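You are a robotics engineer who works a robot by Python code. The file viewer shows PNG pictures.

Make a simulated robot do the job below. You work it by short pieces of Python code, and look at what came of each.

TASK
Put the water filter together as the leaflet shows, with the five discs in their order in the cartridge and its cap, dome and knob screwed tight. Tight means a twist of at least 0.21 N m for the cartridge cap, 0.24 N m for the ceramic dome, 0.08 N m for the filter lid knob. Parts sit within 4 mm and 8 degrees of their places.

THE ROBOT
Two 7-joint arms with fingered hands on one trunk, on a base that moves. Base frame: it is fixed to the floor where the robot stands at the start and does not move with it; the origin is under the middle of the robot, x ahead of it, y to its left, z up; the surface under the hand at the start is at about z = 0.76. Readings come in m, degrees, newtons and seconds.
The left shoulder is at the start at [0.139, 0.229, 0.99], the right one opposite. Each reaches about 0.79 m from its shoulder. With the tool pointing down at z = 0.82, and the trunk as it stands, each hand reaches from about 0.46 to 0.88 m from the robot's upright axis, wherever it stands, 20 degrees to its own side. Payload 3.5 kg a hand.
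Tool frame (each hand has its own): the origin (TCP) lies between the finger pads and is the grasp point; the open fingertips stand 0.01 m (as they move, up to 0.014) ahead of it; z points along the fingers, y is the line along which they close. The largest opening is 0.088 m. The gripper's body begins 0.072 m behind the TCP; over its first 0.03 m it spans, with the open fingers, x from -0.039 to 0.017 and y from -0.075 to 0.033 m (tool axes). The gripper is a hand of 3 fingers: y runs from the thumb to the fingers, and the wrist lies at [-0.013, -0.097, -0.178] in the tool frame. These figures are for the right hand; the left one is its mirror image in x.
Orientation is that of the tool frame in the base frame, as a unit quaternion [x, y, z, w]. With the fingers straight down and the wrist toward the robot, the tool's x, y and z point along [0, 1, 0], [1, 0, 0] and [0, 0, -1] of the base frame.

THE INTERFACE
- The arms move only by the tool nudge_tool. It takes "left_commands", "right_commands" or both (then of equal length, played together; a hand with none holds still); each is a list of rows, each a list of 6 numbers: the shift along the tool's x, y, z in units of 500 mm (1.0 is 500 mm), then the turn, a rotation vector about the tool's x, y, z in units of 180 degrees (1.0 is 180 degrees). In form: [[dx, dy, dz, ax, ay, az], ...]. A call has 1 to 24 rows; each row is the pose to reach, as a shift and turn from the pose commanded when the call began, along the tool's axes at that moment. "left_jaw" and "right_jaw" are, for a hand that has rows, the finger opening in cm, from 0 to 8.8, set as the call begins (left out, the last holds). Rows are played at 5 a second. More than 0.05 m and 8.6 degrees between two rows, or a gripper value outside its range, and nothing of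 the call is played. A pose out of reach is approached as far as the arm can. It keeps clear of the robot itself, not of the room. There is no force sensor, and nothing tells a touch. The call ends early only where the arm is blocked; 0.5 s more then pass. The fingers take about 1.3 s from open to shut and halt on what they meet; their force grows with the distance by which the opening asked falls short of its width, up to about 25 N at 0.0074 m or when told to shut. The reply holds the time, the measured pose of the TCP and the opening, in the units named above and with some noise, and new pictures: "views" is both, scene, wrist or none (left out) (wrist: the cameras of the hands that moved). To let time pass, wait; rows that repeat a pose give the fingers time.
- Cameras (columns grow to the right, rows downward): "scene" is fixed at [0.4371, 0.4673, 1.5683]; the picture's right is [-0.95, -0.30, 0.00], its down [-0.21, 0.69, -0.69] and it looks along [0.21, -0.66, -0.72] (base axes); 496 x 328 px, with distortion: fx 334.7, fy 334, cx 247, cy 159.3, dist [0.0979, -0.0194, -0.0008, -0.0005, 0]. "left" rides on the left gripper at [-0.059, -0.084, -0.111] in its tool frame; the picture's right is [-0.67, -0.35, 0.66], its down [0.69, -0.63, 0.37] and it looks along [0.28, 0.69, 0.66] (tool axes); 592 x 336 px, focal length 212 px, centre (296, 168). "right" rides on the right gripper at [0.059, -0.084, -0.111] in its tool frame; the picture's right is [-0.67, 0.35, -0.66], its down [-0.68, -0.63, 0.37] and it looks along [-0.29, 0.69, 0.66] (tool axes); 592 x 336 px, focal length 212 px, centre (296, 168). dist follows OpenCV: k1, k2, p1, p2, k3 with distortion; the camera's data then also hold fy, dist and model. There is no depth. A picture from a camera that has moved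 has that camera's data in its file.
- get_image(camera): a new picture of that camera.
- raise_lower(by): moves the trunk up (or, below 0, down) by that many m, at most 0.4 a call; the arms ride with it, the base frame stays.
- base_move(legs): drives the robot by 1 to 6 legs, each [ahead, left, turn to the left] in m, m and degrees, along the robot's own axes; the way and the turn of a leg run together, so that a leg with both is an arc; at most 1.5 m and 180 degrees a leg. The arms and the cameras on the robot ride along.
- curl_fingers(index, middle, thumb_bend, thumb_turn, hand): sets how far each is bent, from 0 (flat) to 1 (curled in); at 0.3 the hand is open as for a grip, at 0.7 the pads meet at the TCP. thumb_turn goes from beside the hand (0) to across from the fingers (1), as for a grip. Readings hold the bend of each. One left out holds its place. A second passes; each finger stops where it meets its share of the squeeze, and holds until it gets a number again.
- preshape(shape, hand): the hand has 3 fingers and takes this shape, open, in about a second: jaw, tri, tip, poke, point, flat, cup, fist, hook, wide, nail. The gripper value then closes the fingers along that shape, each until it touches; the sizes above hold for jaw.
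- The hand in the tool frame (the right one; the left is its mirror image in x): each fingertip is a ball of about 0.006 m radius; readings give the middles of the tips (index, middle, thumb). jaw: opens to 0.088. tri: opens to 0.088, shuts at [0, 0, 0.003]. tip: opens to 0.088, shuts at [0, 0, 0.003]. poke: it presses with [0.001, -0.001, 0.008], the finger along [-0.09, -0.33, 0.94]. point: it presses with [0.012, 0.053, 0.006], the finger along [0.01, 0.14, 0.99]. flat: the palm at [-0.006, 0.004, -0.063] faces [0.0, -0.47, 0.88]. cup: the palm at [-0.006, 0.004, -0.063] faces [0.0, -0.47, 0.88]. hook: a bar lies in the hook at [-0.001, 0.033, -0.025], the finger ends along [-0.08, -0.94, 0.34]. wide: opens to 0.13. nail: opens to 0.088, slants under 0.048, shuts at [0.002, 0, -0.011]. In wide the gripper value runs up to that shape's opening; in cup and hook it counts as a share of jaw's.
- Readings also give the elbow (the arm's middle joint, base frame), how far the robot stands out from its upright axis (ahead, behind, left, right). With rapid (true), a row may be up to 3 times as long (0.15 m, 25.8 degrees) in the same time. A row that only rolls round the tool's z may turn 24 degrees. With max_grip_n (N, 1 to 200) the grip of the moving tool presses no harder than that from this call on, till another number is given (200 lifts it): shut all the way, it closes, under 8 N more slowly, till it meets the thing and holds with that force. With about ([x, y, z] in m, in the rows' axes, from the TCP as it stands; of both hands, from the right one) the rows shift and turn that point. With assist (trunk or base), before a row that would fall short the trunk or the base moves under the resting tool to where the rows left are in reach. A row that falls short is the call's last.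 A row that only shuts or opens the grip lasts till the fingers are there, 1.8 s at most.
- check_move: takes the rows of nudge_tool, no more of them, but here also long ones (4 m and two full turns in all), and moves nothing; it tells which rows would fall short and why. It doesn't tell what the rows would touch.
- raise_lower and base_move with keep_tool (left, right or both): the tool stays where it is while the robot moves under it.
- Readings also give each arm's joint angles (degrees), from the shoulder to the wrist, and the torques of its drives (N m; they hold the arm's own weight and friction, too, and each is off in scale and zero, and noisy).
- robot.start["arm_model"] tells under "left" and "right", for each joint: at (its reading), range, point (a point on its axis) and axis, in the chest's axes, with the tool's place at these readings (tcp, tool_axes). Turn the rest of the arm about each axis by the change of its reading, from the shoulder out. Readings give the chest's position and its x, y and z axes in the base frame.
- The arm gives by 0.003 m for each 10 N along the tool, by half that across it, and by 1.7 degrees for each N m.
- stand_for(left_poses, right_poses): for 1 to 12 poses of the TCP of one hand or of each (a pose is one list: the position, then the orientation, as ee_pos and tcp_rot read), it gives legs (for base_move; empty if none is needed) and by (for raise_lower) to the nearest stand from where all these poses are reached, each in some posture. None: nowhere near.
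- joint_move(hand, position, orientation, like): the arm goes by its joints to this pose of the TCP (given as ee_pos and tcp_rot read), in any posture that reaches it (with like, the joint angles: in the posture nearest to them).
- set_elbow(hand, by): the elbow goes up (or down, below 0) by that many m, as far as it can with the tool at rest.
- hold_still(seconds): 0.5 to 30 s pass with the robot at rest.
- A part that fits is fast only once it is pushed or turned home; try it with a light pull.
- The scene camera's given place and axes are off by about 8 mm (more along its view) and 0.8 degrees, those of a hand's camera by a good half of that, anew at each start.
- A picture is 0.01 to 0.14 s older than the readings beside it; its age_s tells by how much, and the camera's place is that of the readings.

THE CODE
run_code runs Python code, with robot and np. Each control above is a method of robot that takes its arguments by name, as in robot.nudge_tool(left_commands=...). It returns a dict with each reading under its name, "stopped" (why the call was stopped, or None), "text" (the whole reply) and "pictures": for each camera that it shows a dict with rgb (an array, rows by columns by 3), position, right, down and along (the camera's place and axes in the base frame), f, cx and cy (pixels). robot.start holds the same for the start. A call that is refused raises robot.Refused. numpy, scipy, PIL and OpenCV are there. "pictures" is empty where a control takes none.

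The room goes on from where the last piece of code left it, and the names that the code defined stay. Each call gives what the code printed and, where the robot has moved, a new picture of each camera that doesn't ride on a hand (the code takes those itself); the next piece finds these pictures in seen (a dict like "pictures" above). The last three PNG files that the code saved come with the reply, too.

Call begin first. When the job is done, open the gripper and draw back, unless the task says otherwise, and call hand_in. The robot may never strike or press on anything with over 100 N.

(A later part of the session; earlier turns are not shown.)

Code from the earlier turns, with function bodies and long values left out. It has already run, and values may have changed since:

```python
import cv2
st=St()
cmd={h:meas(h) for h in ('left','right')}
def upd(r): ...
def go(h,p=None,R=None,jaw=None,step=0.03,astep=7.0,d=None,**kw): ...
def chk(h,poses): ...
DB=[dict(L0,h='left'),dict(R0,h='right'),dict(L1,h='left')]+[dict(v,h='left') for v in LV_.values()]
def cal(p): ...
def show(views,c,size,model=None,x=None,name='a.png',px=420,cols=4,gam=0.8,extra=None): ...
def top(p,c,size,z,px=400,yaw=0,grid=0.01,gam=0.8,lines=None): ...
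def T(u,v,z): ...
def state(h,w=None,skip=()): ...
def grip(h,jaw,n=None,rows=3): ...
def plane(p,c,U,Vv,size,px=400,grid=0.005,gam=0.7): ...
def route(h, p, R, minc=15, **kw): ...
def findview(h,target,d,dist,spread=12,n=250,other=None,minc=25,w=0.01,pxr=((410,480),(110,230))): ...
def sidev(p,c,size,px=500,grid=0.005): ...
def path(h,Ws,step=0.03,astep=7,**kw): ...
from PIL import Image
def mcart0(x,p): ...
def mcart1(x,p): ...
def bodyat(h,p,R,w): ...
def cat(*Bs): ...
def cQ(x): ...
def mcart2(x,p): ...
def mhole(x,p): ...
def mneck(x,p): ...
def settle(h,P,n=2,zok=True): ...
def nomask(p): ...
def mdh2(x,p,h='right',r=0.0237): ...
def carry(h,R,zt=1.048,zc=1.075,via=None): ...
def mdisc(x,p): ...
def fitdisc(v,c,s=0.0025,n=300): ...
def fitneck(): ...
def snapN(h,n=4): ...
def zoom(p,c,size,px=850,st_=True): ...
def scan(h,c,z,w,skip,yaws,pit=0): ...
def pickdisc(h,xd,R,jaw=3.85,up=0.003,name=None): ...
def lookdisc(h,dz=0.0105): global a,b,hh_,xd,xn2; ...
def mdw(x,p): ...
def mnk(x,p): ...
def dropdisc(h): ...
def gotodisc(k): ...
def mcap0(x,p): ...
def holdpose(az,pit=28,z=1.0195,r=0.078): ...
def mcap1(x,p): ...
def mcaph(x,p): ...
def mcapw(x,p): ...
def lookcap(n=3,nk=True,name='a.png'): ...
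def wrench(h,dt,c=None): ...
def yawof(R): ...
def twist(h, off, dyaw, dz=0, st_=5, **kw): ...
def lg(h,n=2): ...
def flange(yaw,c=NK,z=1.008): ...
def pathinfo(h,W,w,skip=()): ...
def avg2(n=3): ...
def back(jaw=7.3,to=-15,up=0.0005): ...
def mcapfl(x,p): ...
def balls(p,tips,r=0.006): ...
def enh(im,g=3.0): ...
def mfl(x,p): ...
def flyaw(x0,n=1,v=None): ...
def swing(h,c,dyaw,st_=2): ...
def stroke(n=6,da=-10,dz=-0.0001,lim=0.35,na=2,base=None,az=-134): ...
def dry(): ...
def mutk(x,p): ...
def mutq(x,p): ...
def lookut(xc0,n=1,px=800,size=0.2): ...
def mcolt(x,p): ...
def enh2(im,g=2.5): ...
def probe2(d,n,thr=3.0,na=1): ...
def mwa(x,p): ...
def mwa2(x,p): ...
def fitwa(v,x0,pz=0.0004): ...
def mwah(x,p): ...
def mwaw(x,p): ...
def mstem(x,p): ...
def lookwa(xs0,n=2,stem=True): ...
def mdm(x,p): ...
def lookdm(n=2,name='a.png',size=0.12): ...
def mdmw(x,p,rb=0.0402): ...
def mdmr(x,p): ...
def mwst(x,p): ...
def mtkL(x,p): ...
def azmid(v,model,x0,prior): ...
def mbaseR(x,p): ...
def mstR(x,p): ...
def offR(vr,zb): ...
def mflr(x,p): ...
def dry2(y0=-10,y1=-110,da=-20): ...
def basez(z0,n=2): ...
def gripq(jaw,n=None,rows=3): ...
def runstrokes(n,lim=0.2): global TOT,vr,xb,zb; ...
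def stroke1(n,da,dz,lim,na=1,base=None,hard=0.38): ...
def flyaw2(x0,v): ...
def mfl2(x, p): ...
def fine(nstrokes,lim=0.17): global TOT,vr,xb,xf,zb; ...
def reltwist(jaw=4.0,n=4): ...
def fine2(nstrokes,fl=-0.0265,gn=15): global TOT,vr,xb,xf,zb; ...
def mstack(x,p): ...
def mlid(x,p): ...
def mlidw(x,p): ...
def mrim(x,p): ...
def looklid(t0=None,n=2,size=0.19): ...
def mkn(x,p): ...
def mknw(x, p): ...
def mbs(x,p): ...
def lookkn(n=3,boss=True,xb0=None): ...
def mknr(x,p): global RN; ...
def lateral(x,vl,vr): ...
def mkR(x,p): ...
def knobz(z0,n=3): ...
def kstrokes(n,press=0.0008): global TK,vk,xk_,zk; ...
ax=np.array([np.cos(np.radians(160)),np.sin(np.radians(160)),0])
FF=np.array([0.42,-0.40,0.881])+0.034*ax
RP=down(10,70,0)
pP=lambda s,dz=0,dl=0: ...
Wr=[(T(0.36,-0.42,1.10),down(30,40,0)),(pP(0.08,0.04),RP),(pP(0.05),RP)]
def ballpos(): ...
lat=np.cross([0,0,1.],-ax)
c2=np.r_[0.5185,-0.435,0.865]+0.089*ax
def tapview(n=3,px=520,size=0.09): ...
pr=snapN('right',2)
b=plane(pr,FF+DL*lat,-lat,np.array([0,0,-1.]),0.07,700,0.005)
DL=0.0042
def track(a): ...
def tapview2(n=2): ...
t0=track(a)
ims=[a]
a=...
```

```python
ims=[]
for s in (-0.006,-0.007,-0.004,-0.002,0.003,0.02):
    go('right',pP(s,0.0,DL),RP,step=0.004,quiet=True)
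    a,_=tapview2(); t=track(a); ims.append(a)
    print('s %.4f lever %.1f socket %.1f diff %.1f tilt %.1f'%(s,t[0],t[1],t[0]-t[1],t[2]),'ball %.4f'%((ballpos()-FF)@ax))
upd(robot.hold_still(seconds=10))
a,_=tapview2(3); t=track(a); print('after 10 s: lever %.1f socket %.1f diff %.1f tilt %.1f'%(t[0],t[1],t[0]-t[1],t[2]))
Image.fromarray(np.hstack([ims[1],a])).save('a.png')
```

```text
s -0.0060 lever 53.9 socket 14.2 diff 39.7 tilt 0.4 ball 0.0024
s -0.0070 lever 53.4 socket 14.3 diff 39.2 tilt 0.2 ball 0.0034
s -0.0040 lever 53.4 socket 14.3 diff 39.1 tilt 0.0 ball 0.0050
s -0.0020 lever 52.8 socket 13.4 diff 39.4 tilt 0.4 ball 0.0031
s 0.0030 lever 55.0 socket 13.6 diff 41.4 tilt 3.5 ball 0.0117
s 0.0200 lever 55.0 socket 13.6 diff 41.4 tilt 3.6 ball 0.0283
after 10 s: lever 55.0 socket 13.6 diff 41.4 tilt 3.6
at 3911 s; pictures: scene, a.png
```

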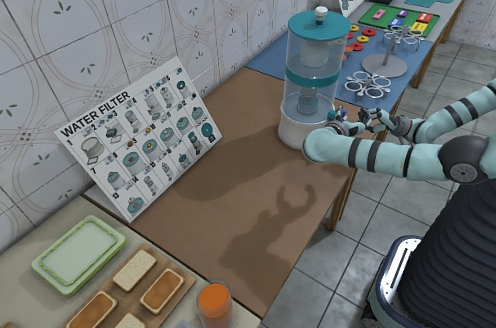

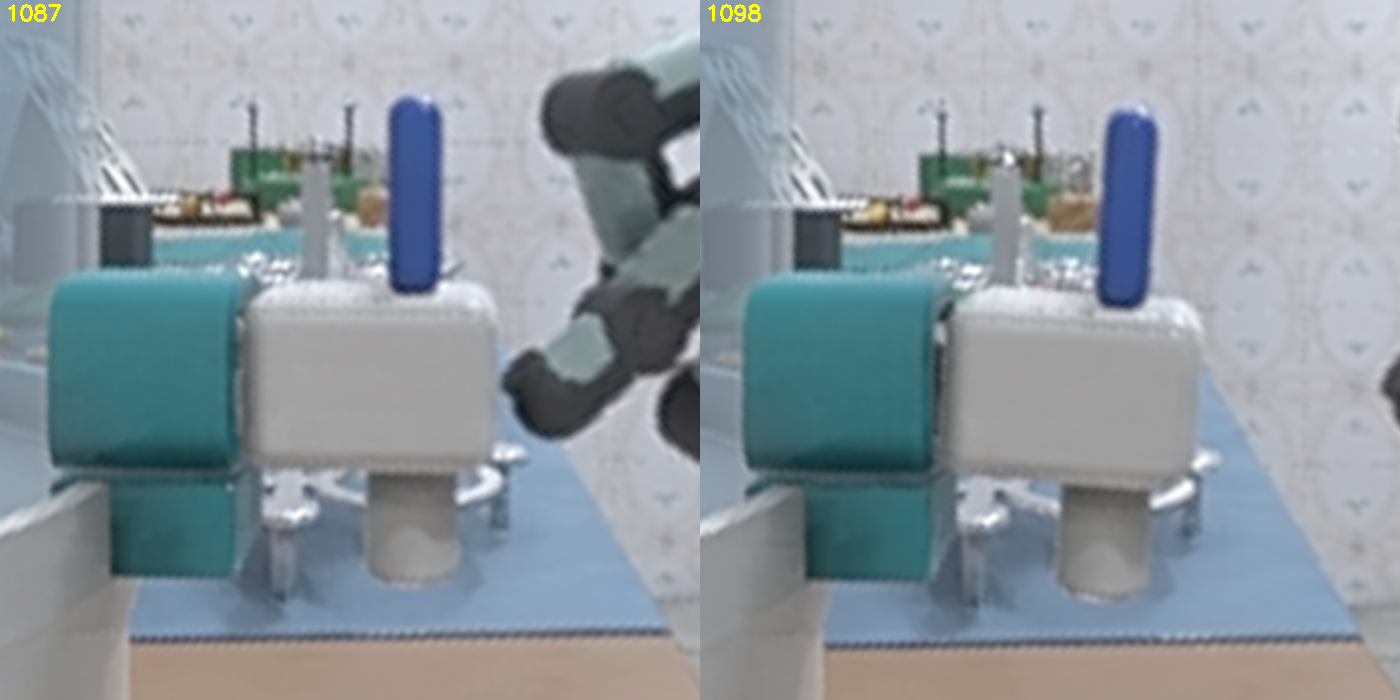

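```python
pathinfo('right',[(pP(0.08,0.02),RP),Wr[0]],0.03)
path('right',[(pP(0.08,0.02),RP),Wr[0]])
upd(robot.preshape(shape='tri',hand='right')); grip('right',4.0)
print(st.r['right_shape'],st.r['right_grip_width'])
trayc=np.array([0.394,-0.392,0.78])
v=findview('right',trayc,[0.45,0.6,-0.55],0.22,spread=10,n=400,minc=45,w=0.04)
if v is not None:
    print(route('right',*v,minc=30)); state('right')
    pr=snapN('right',4); print(pr['position'])
    a=show([pr],trayc,0.14,px=700,name=None)
    b=top(pr,trayc,0.14,0.78,px=700,yaw=-20)
    Image.fromarray(np.hstack([a,b])).save('a.png')
    Image.fromarray(pr['rgb']).resize((1184,672),Image.LANCZOS).save('b.png')
```

```text
[ 0.305 -0.36   0.902] clear (18, 'lever', 'tip') arm (159, 'table') gap 38 e 0.0002 [ 10.   7. -51.  65.  26.  53. -40.]
   [ 0.221 -0.507  1.1  ] clear (72, 'lever', 'tip') arm (215, 'table') gap 48 e 0.0000 [  2.  42. -13. 131.  72. -43.  -3.]
right p [ 0.221  -0.5089  1.0994] err mm [-0.5 -2.  -0.6] deg 0.3 w 0.0001 q [1.0, 40.8, -12.4, 131.9, 71.1, -44.0, -3.3] t 3915.0
right p [ 0.2197 -0.5073  1.0999] err mm [-1.8 -0.4 -0.1] deg 0.3 w 0.0399 q [0.9, 40.7, -12.4, 132.0, 70.9, -44.0, -3.3] t 3917.7
   tips [[0.007, 0.0265, 0.0039], [-0.0083, 0.026, 0.0039], [0.0003, -0.0271, 0.0022]] bend [0.51, 0.52, 0.5, 1.0]
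tri 0.0399
no view
at 3918 s; pictures: scene
```

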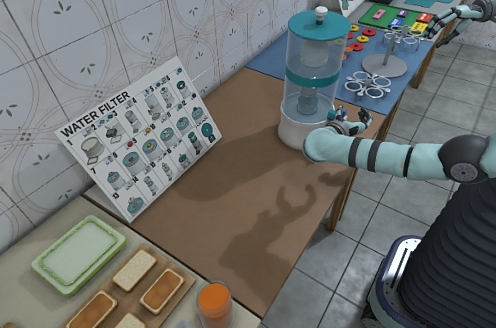

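```python
a0,_=tapview2(2); t=track(a0); print('tap diff %.1f tilt %.1f'%(t[0]-t[1],t[2]))
v=findview('left',trayc,[-0.1,-0.8,-0.55],0.22,spread=14,n=600,minc=45,w=0.046)
if v is not None:
    print(route('left',*v,minc=35)); state('left')
    pl=snapN('left',4); print(pl['position'])
    a=show([pl],trayc,0.14,px=700,name=None)
    b=top(pl,trayc,0.14,0.78,px=700,yaw=-20)
    Image.fromarray(np.hstack([a,b])).save('a.png')
    Image.fromarray(pl['rgb']).resize((1184,672),Image.LANCZOS).save('b.png')
```

```text
tap diff 41.2 tilt 3.4
view [ 0.4148 -0.235   0.8935] [  29.    8.   -8.   59.  110. -114. -136.] clear 46 gap 248
left p [ 0.3243 -0.3449  0.8935] err mm [-3.7  1.1 -0. ] deg 0.5 w 0.0441 q [27.9, 9.9, -11.3, 62.4, 111.5, -111.9, -135.4] t 3920.1
True
clear [(50, 'tap', 'tip'), (51, 'lever', 'tip'), (94, 'stand', 'tip'), (100, 'tray', 'tip')] arm (187, 'lower') elbow [ 0.1613 -0.0084  1.0617] chest z 1.3108
[ 0.4001 -0.2148  0.9083]
at 3922 s; pictures: scene, a.png, b.png
```

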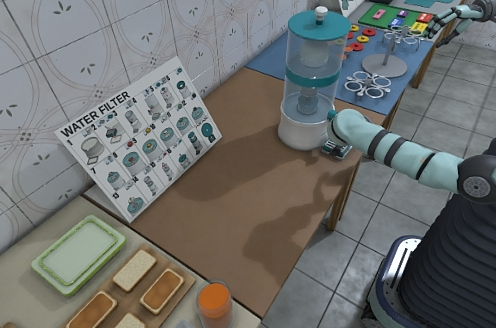

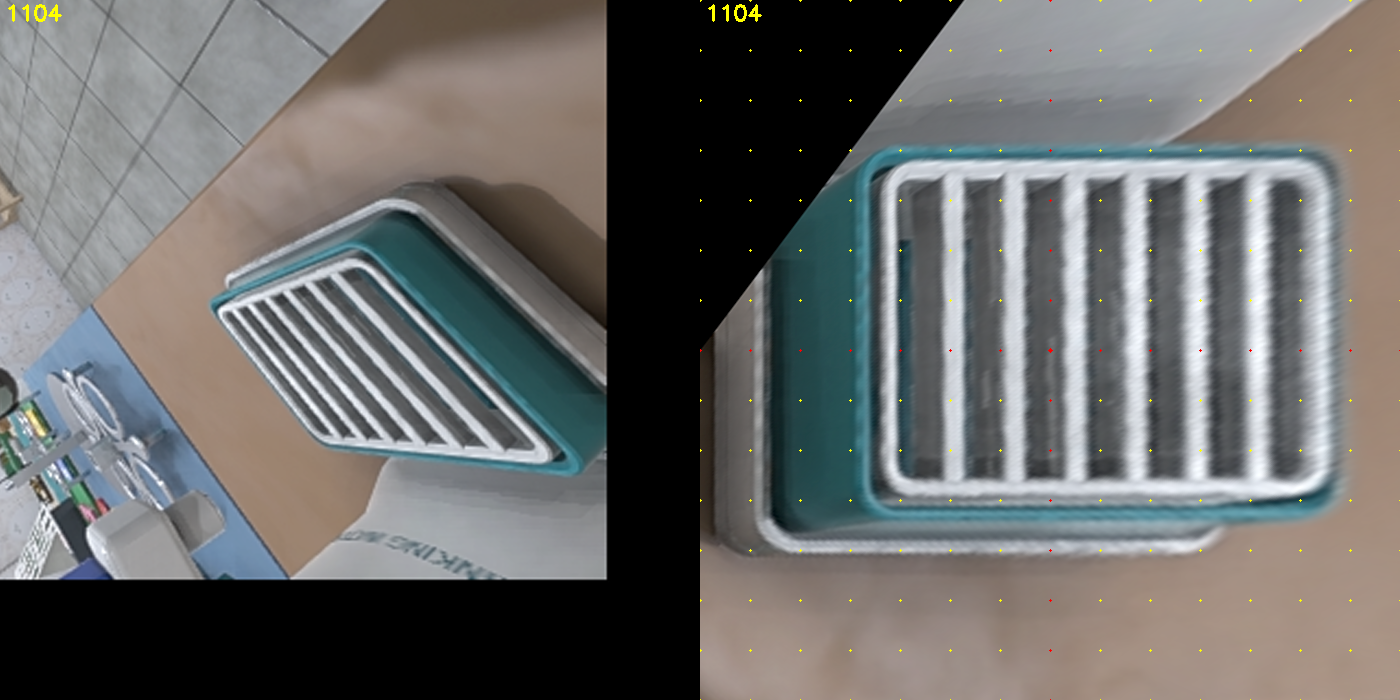

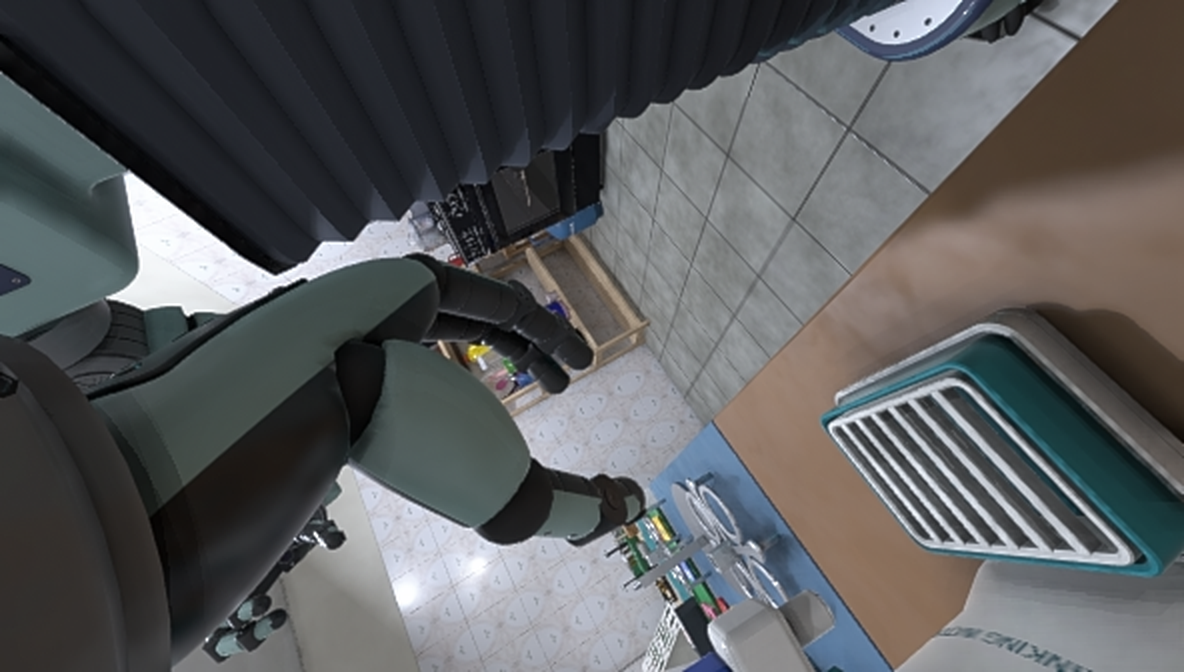

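```python
p0,R0=cmd['left']
W=[(p0+T(-0.03,0.10,0.03),R0),(p0+T(-0.02,0.22,0.08),R0)]
pathinfo('left',W,0.046); print(chk('left',W)[:200])
```

```text
[ 0.329 -0.242  0.924] clear (53, 'tap', 'tip') arm (189, 'lower') gap 252 e 0.0002 [  21.   23.  -10.   74.  128. -122. -128.]
   [ 0.373 -0.13   0.974] clear (148, 'tap', 'tip') arm (247, 'table') gap 305 e 0.0002 [  24.   39.   -9.   69.  149. -133. -126.]
every row is in reach
left fingertips at the last pose, as now bent (base frame): [[0.344, -0.129, 0.962], [0.342, -0.137, 0.974], [0.401, -0.13, 0.976]]
at 3922 s; pictures: scene
```

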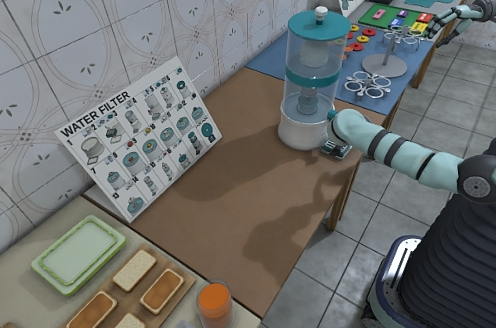

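```python
path('left',W)
grip('left',8.0); grip('right',8.0)
state('left'); state('right')
upd(robot.hold_still(seconds=3))
pl=snapN('left',4); print(pl['position'])
a=sidev(pl,[0.50,-0.43,0.975],0.46,px=900,grid=0)
sc=robot.get_image(camera='scene')['pictures']['scene']['rgb']
b=np.array(Image.fromarray(sc[0:175,225:400]).resize((900,900),Image.LANCZOS))
Image.fromarray(np.hstack([a,b])).save('a.png')
```

```text
left p [ 0.372  -0.1299  0.9738] err mm [-1.2 -0.1  0.3] deg 0.2 w 0.0441 q [23.7, 41.1, -11.1, 70.4, 149.5, -130.2, -127.4] t 3925.0
left p [ 0.3719 -0.1299  0.9738] err mm [-1.3 -0.1  0.3] deg 0.2 w 0.0806 q [23.6, 41.1, -11.1, 70.4, 149.5, -130.1, -127.4] t 3926.2
   tips [[-0.0088, 0.046, 0.003], [0.007, 0.0462, 0.0046], [-0.0006, -0.0461, 0.0024]] bend [0.33, 0.34, 0.33, 0.98]
right p [ 0.22   -0.5053  1.0996] err mm [-1.5  1.6 -0.4] deg 0.1 w 0.0795 q [0.9, 40.6, -12.5, 131.8, 71.0, -43.9, -3.4] t 3927.6
   tips [[0.0079, 0.0452, 0.0037], [-0.0074, 0.0454, 0.0036], [0.0005, -0.0469, 0.0022]] bend [0.34, 0.34, 0.33, 0.98]
clear [(202, 'table', 'tip'), (217, 'orange', 'cam'), (236, 'lower', 'tip'), (240, 'cfloor', 'tip')] arm (265, 'orange') elbow [0.1331 0.1391 1.1121] chest z 1.3106
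clear [(181, 'lid', 'tip'), (182, 'lower', 'tip'), (207, 'cfloor', 'tip'), (247, 'stem', 'tip')] arm (310, 'pole') elbow [ 0.009  -0.7131  1.0779] chest z 1.3106
[ 0.4472 -0.0023  0.987 ]
at 3933 s; pictures: scene, a.png
```

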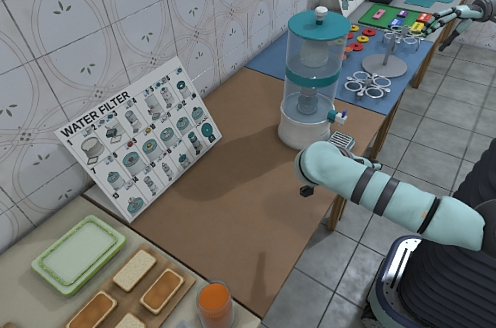

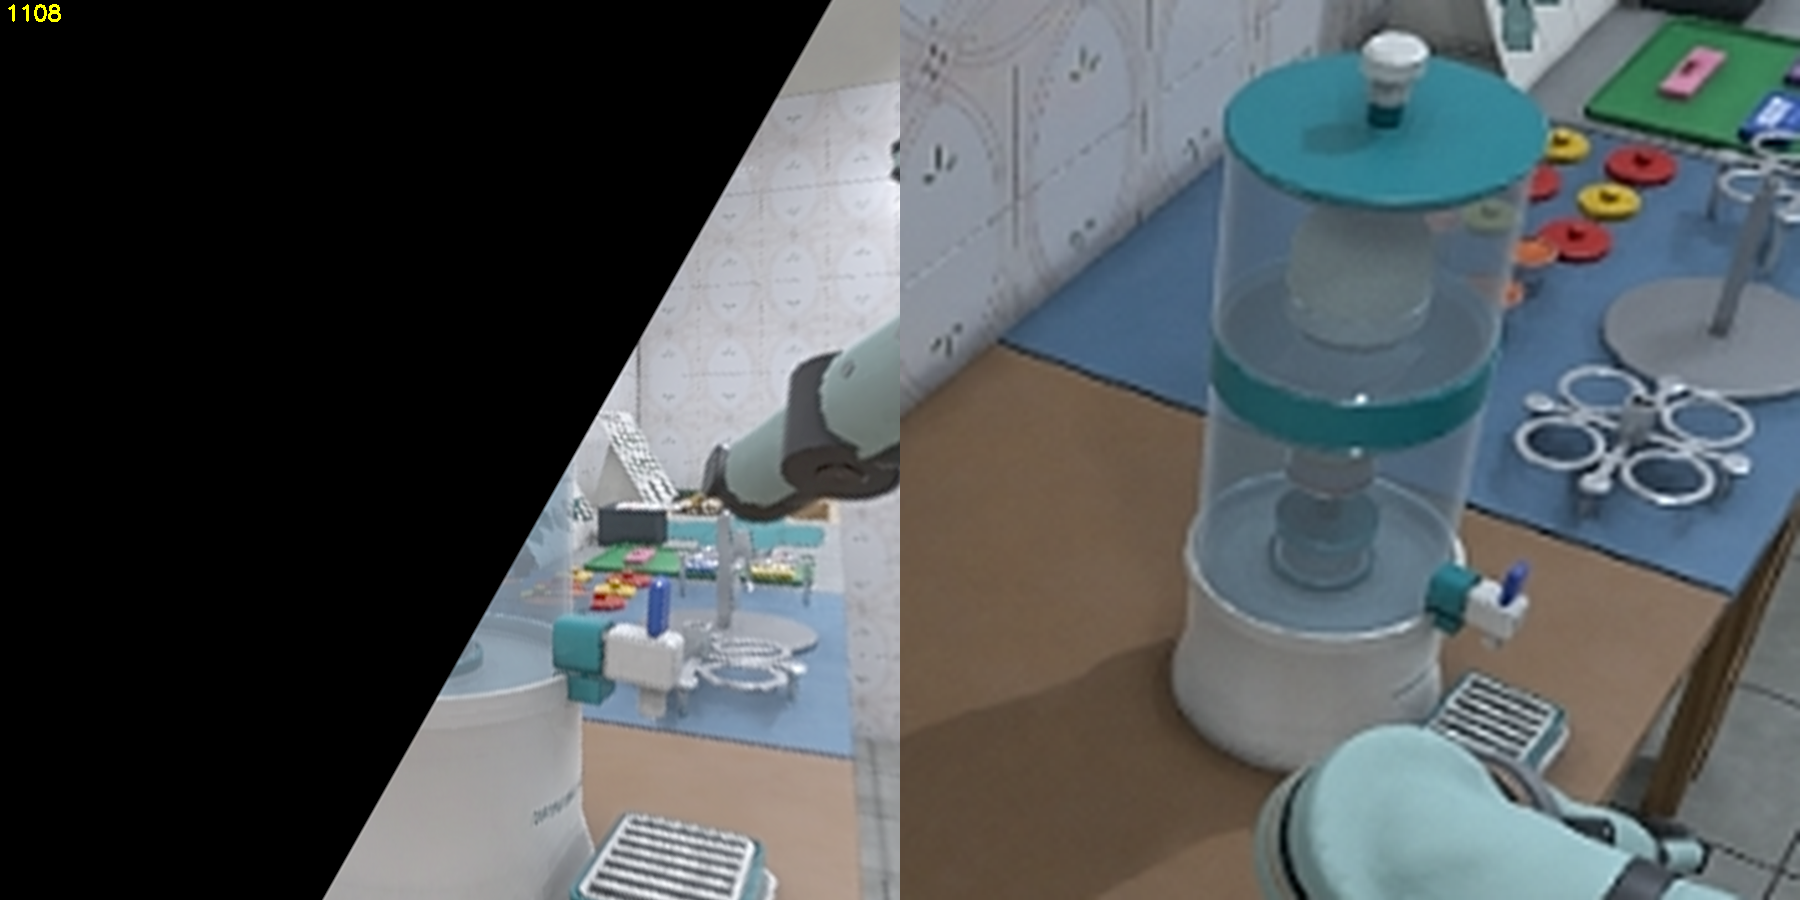

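Request:
hand_in()

```text
Handed in.
```

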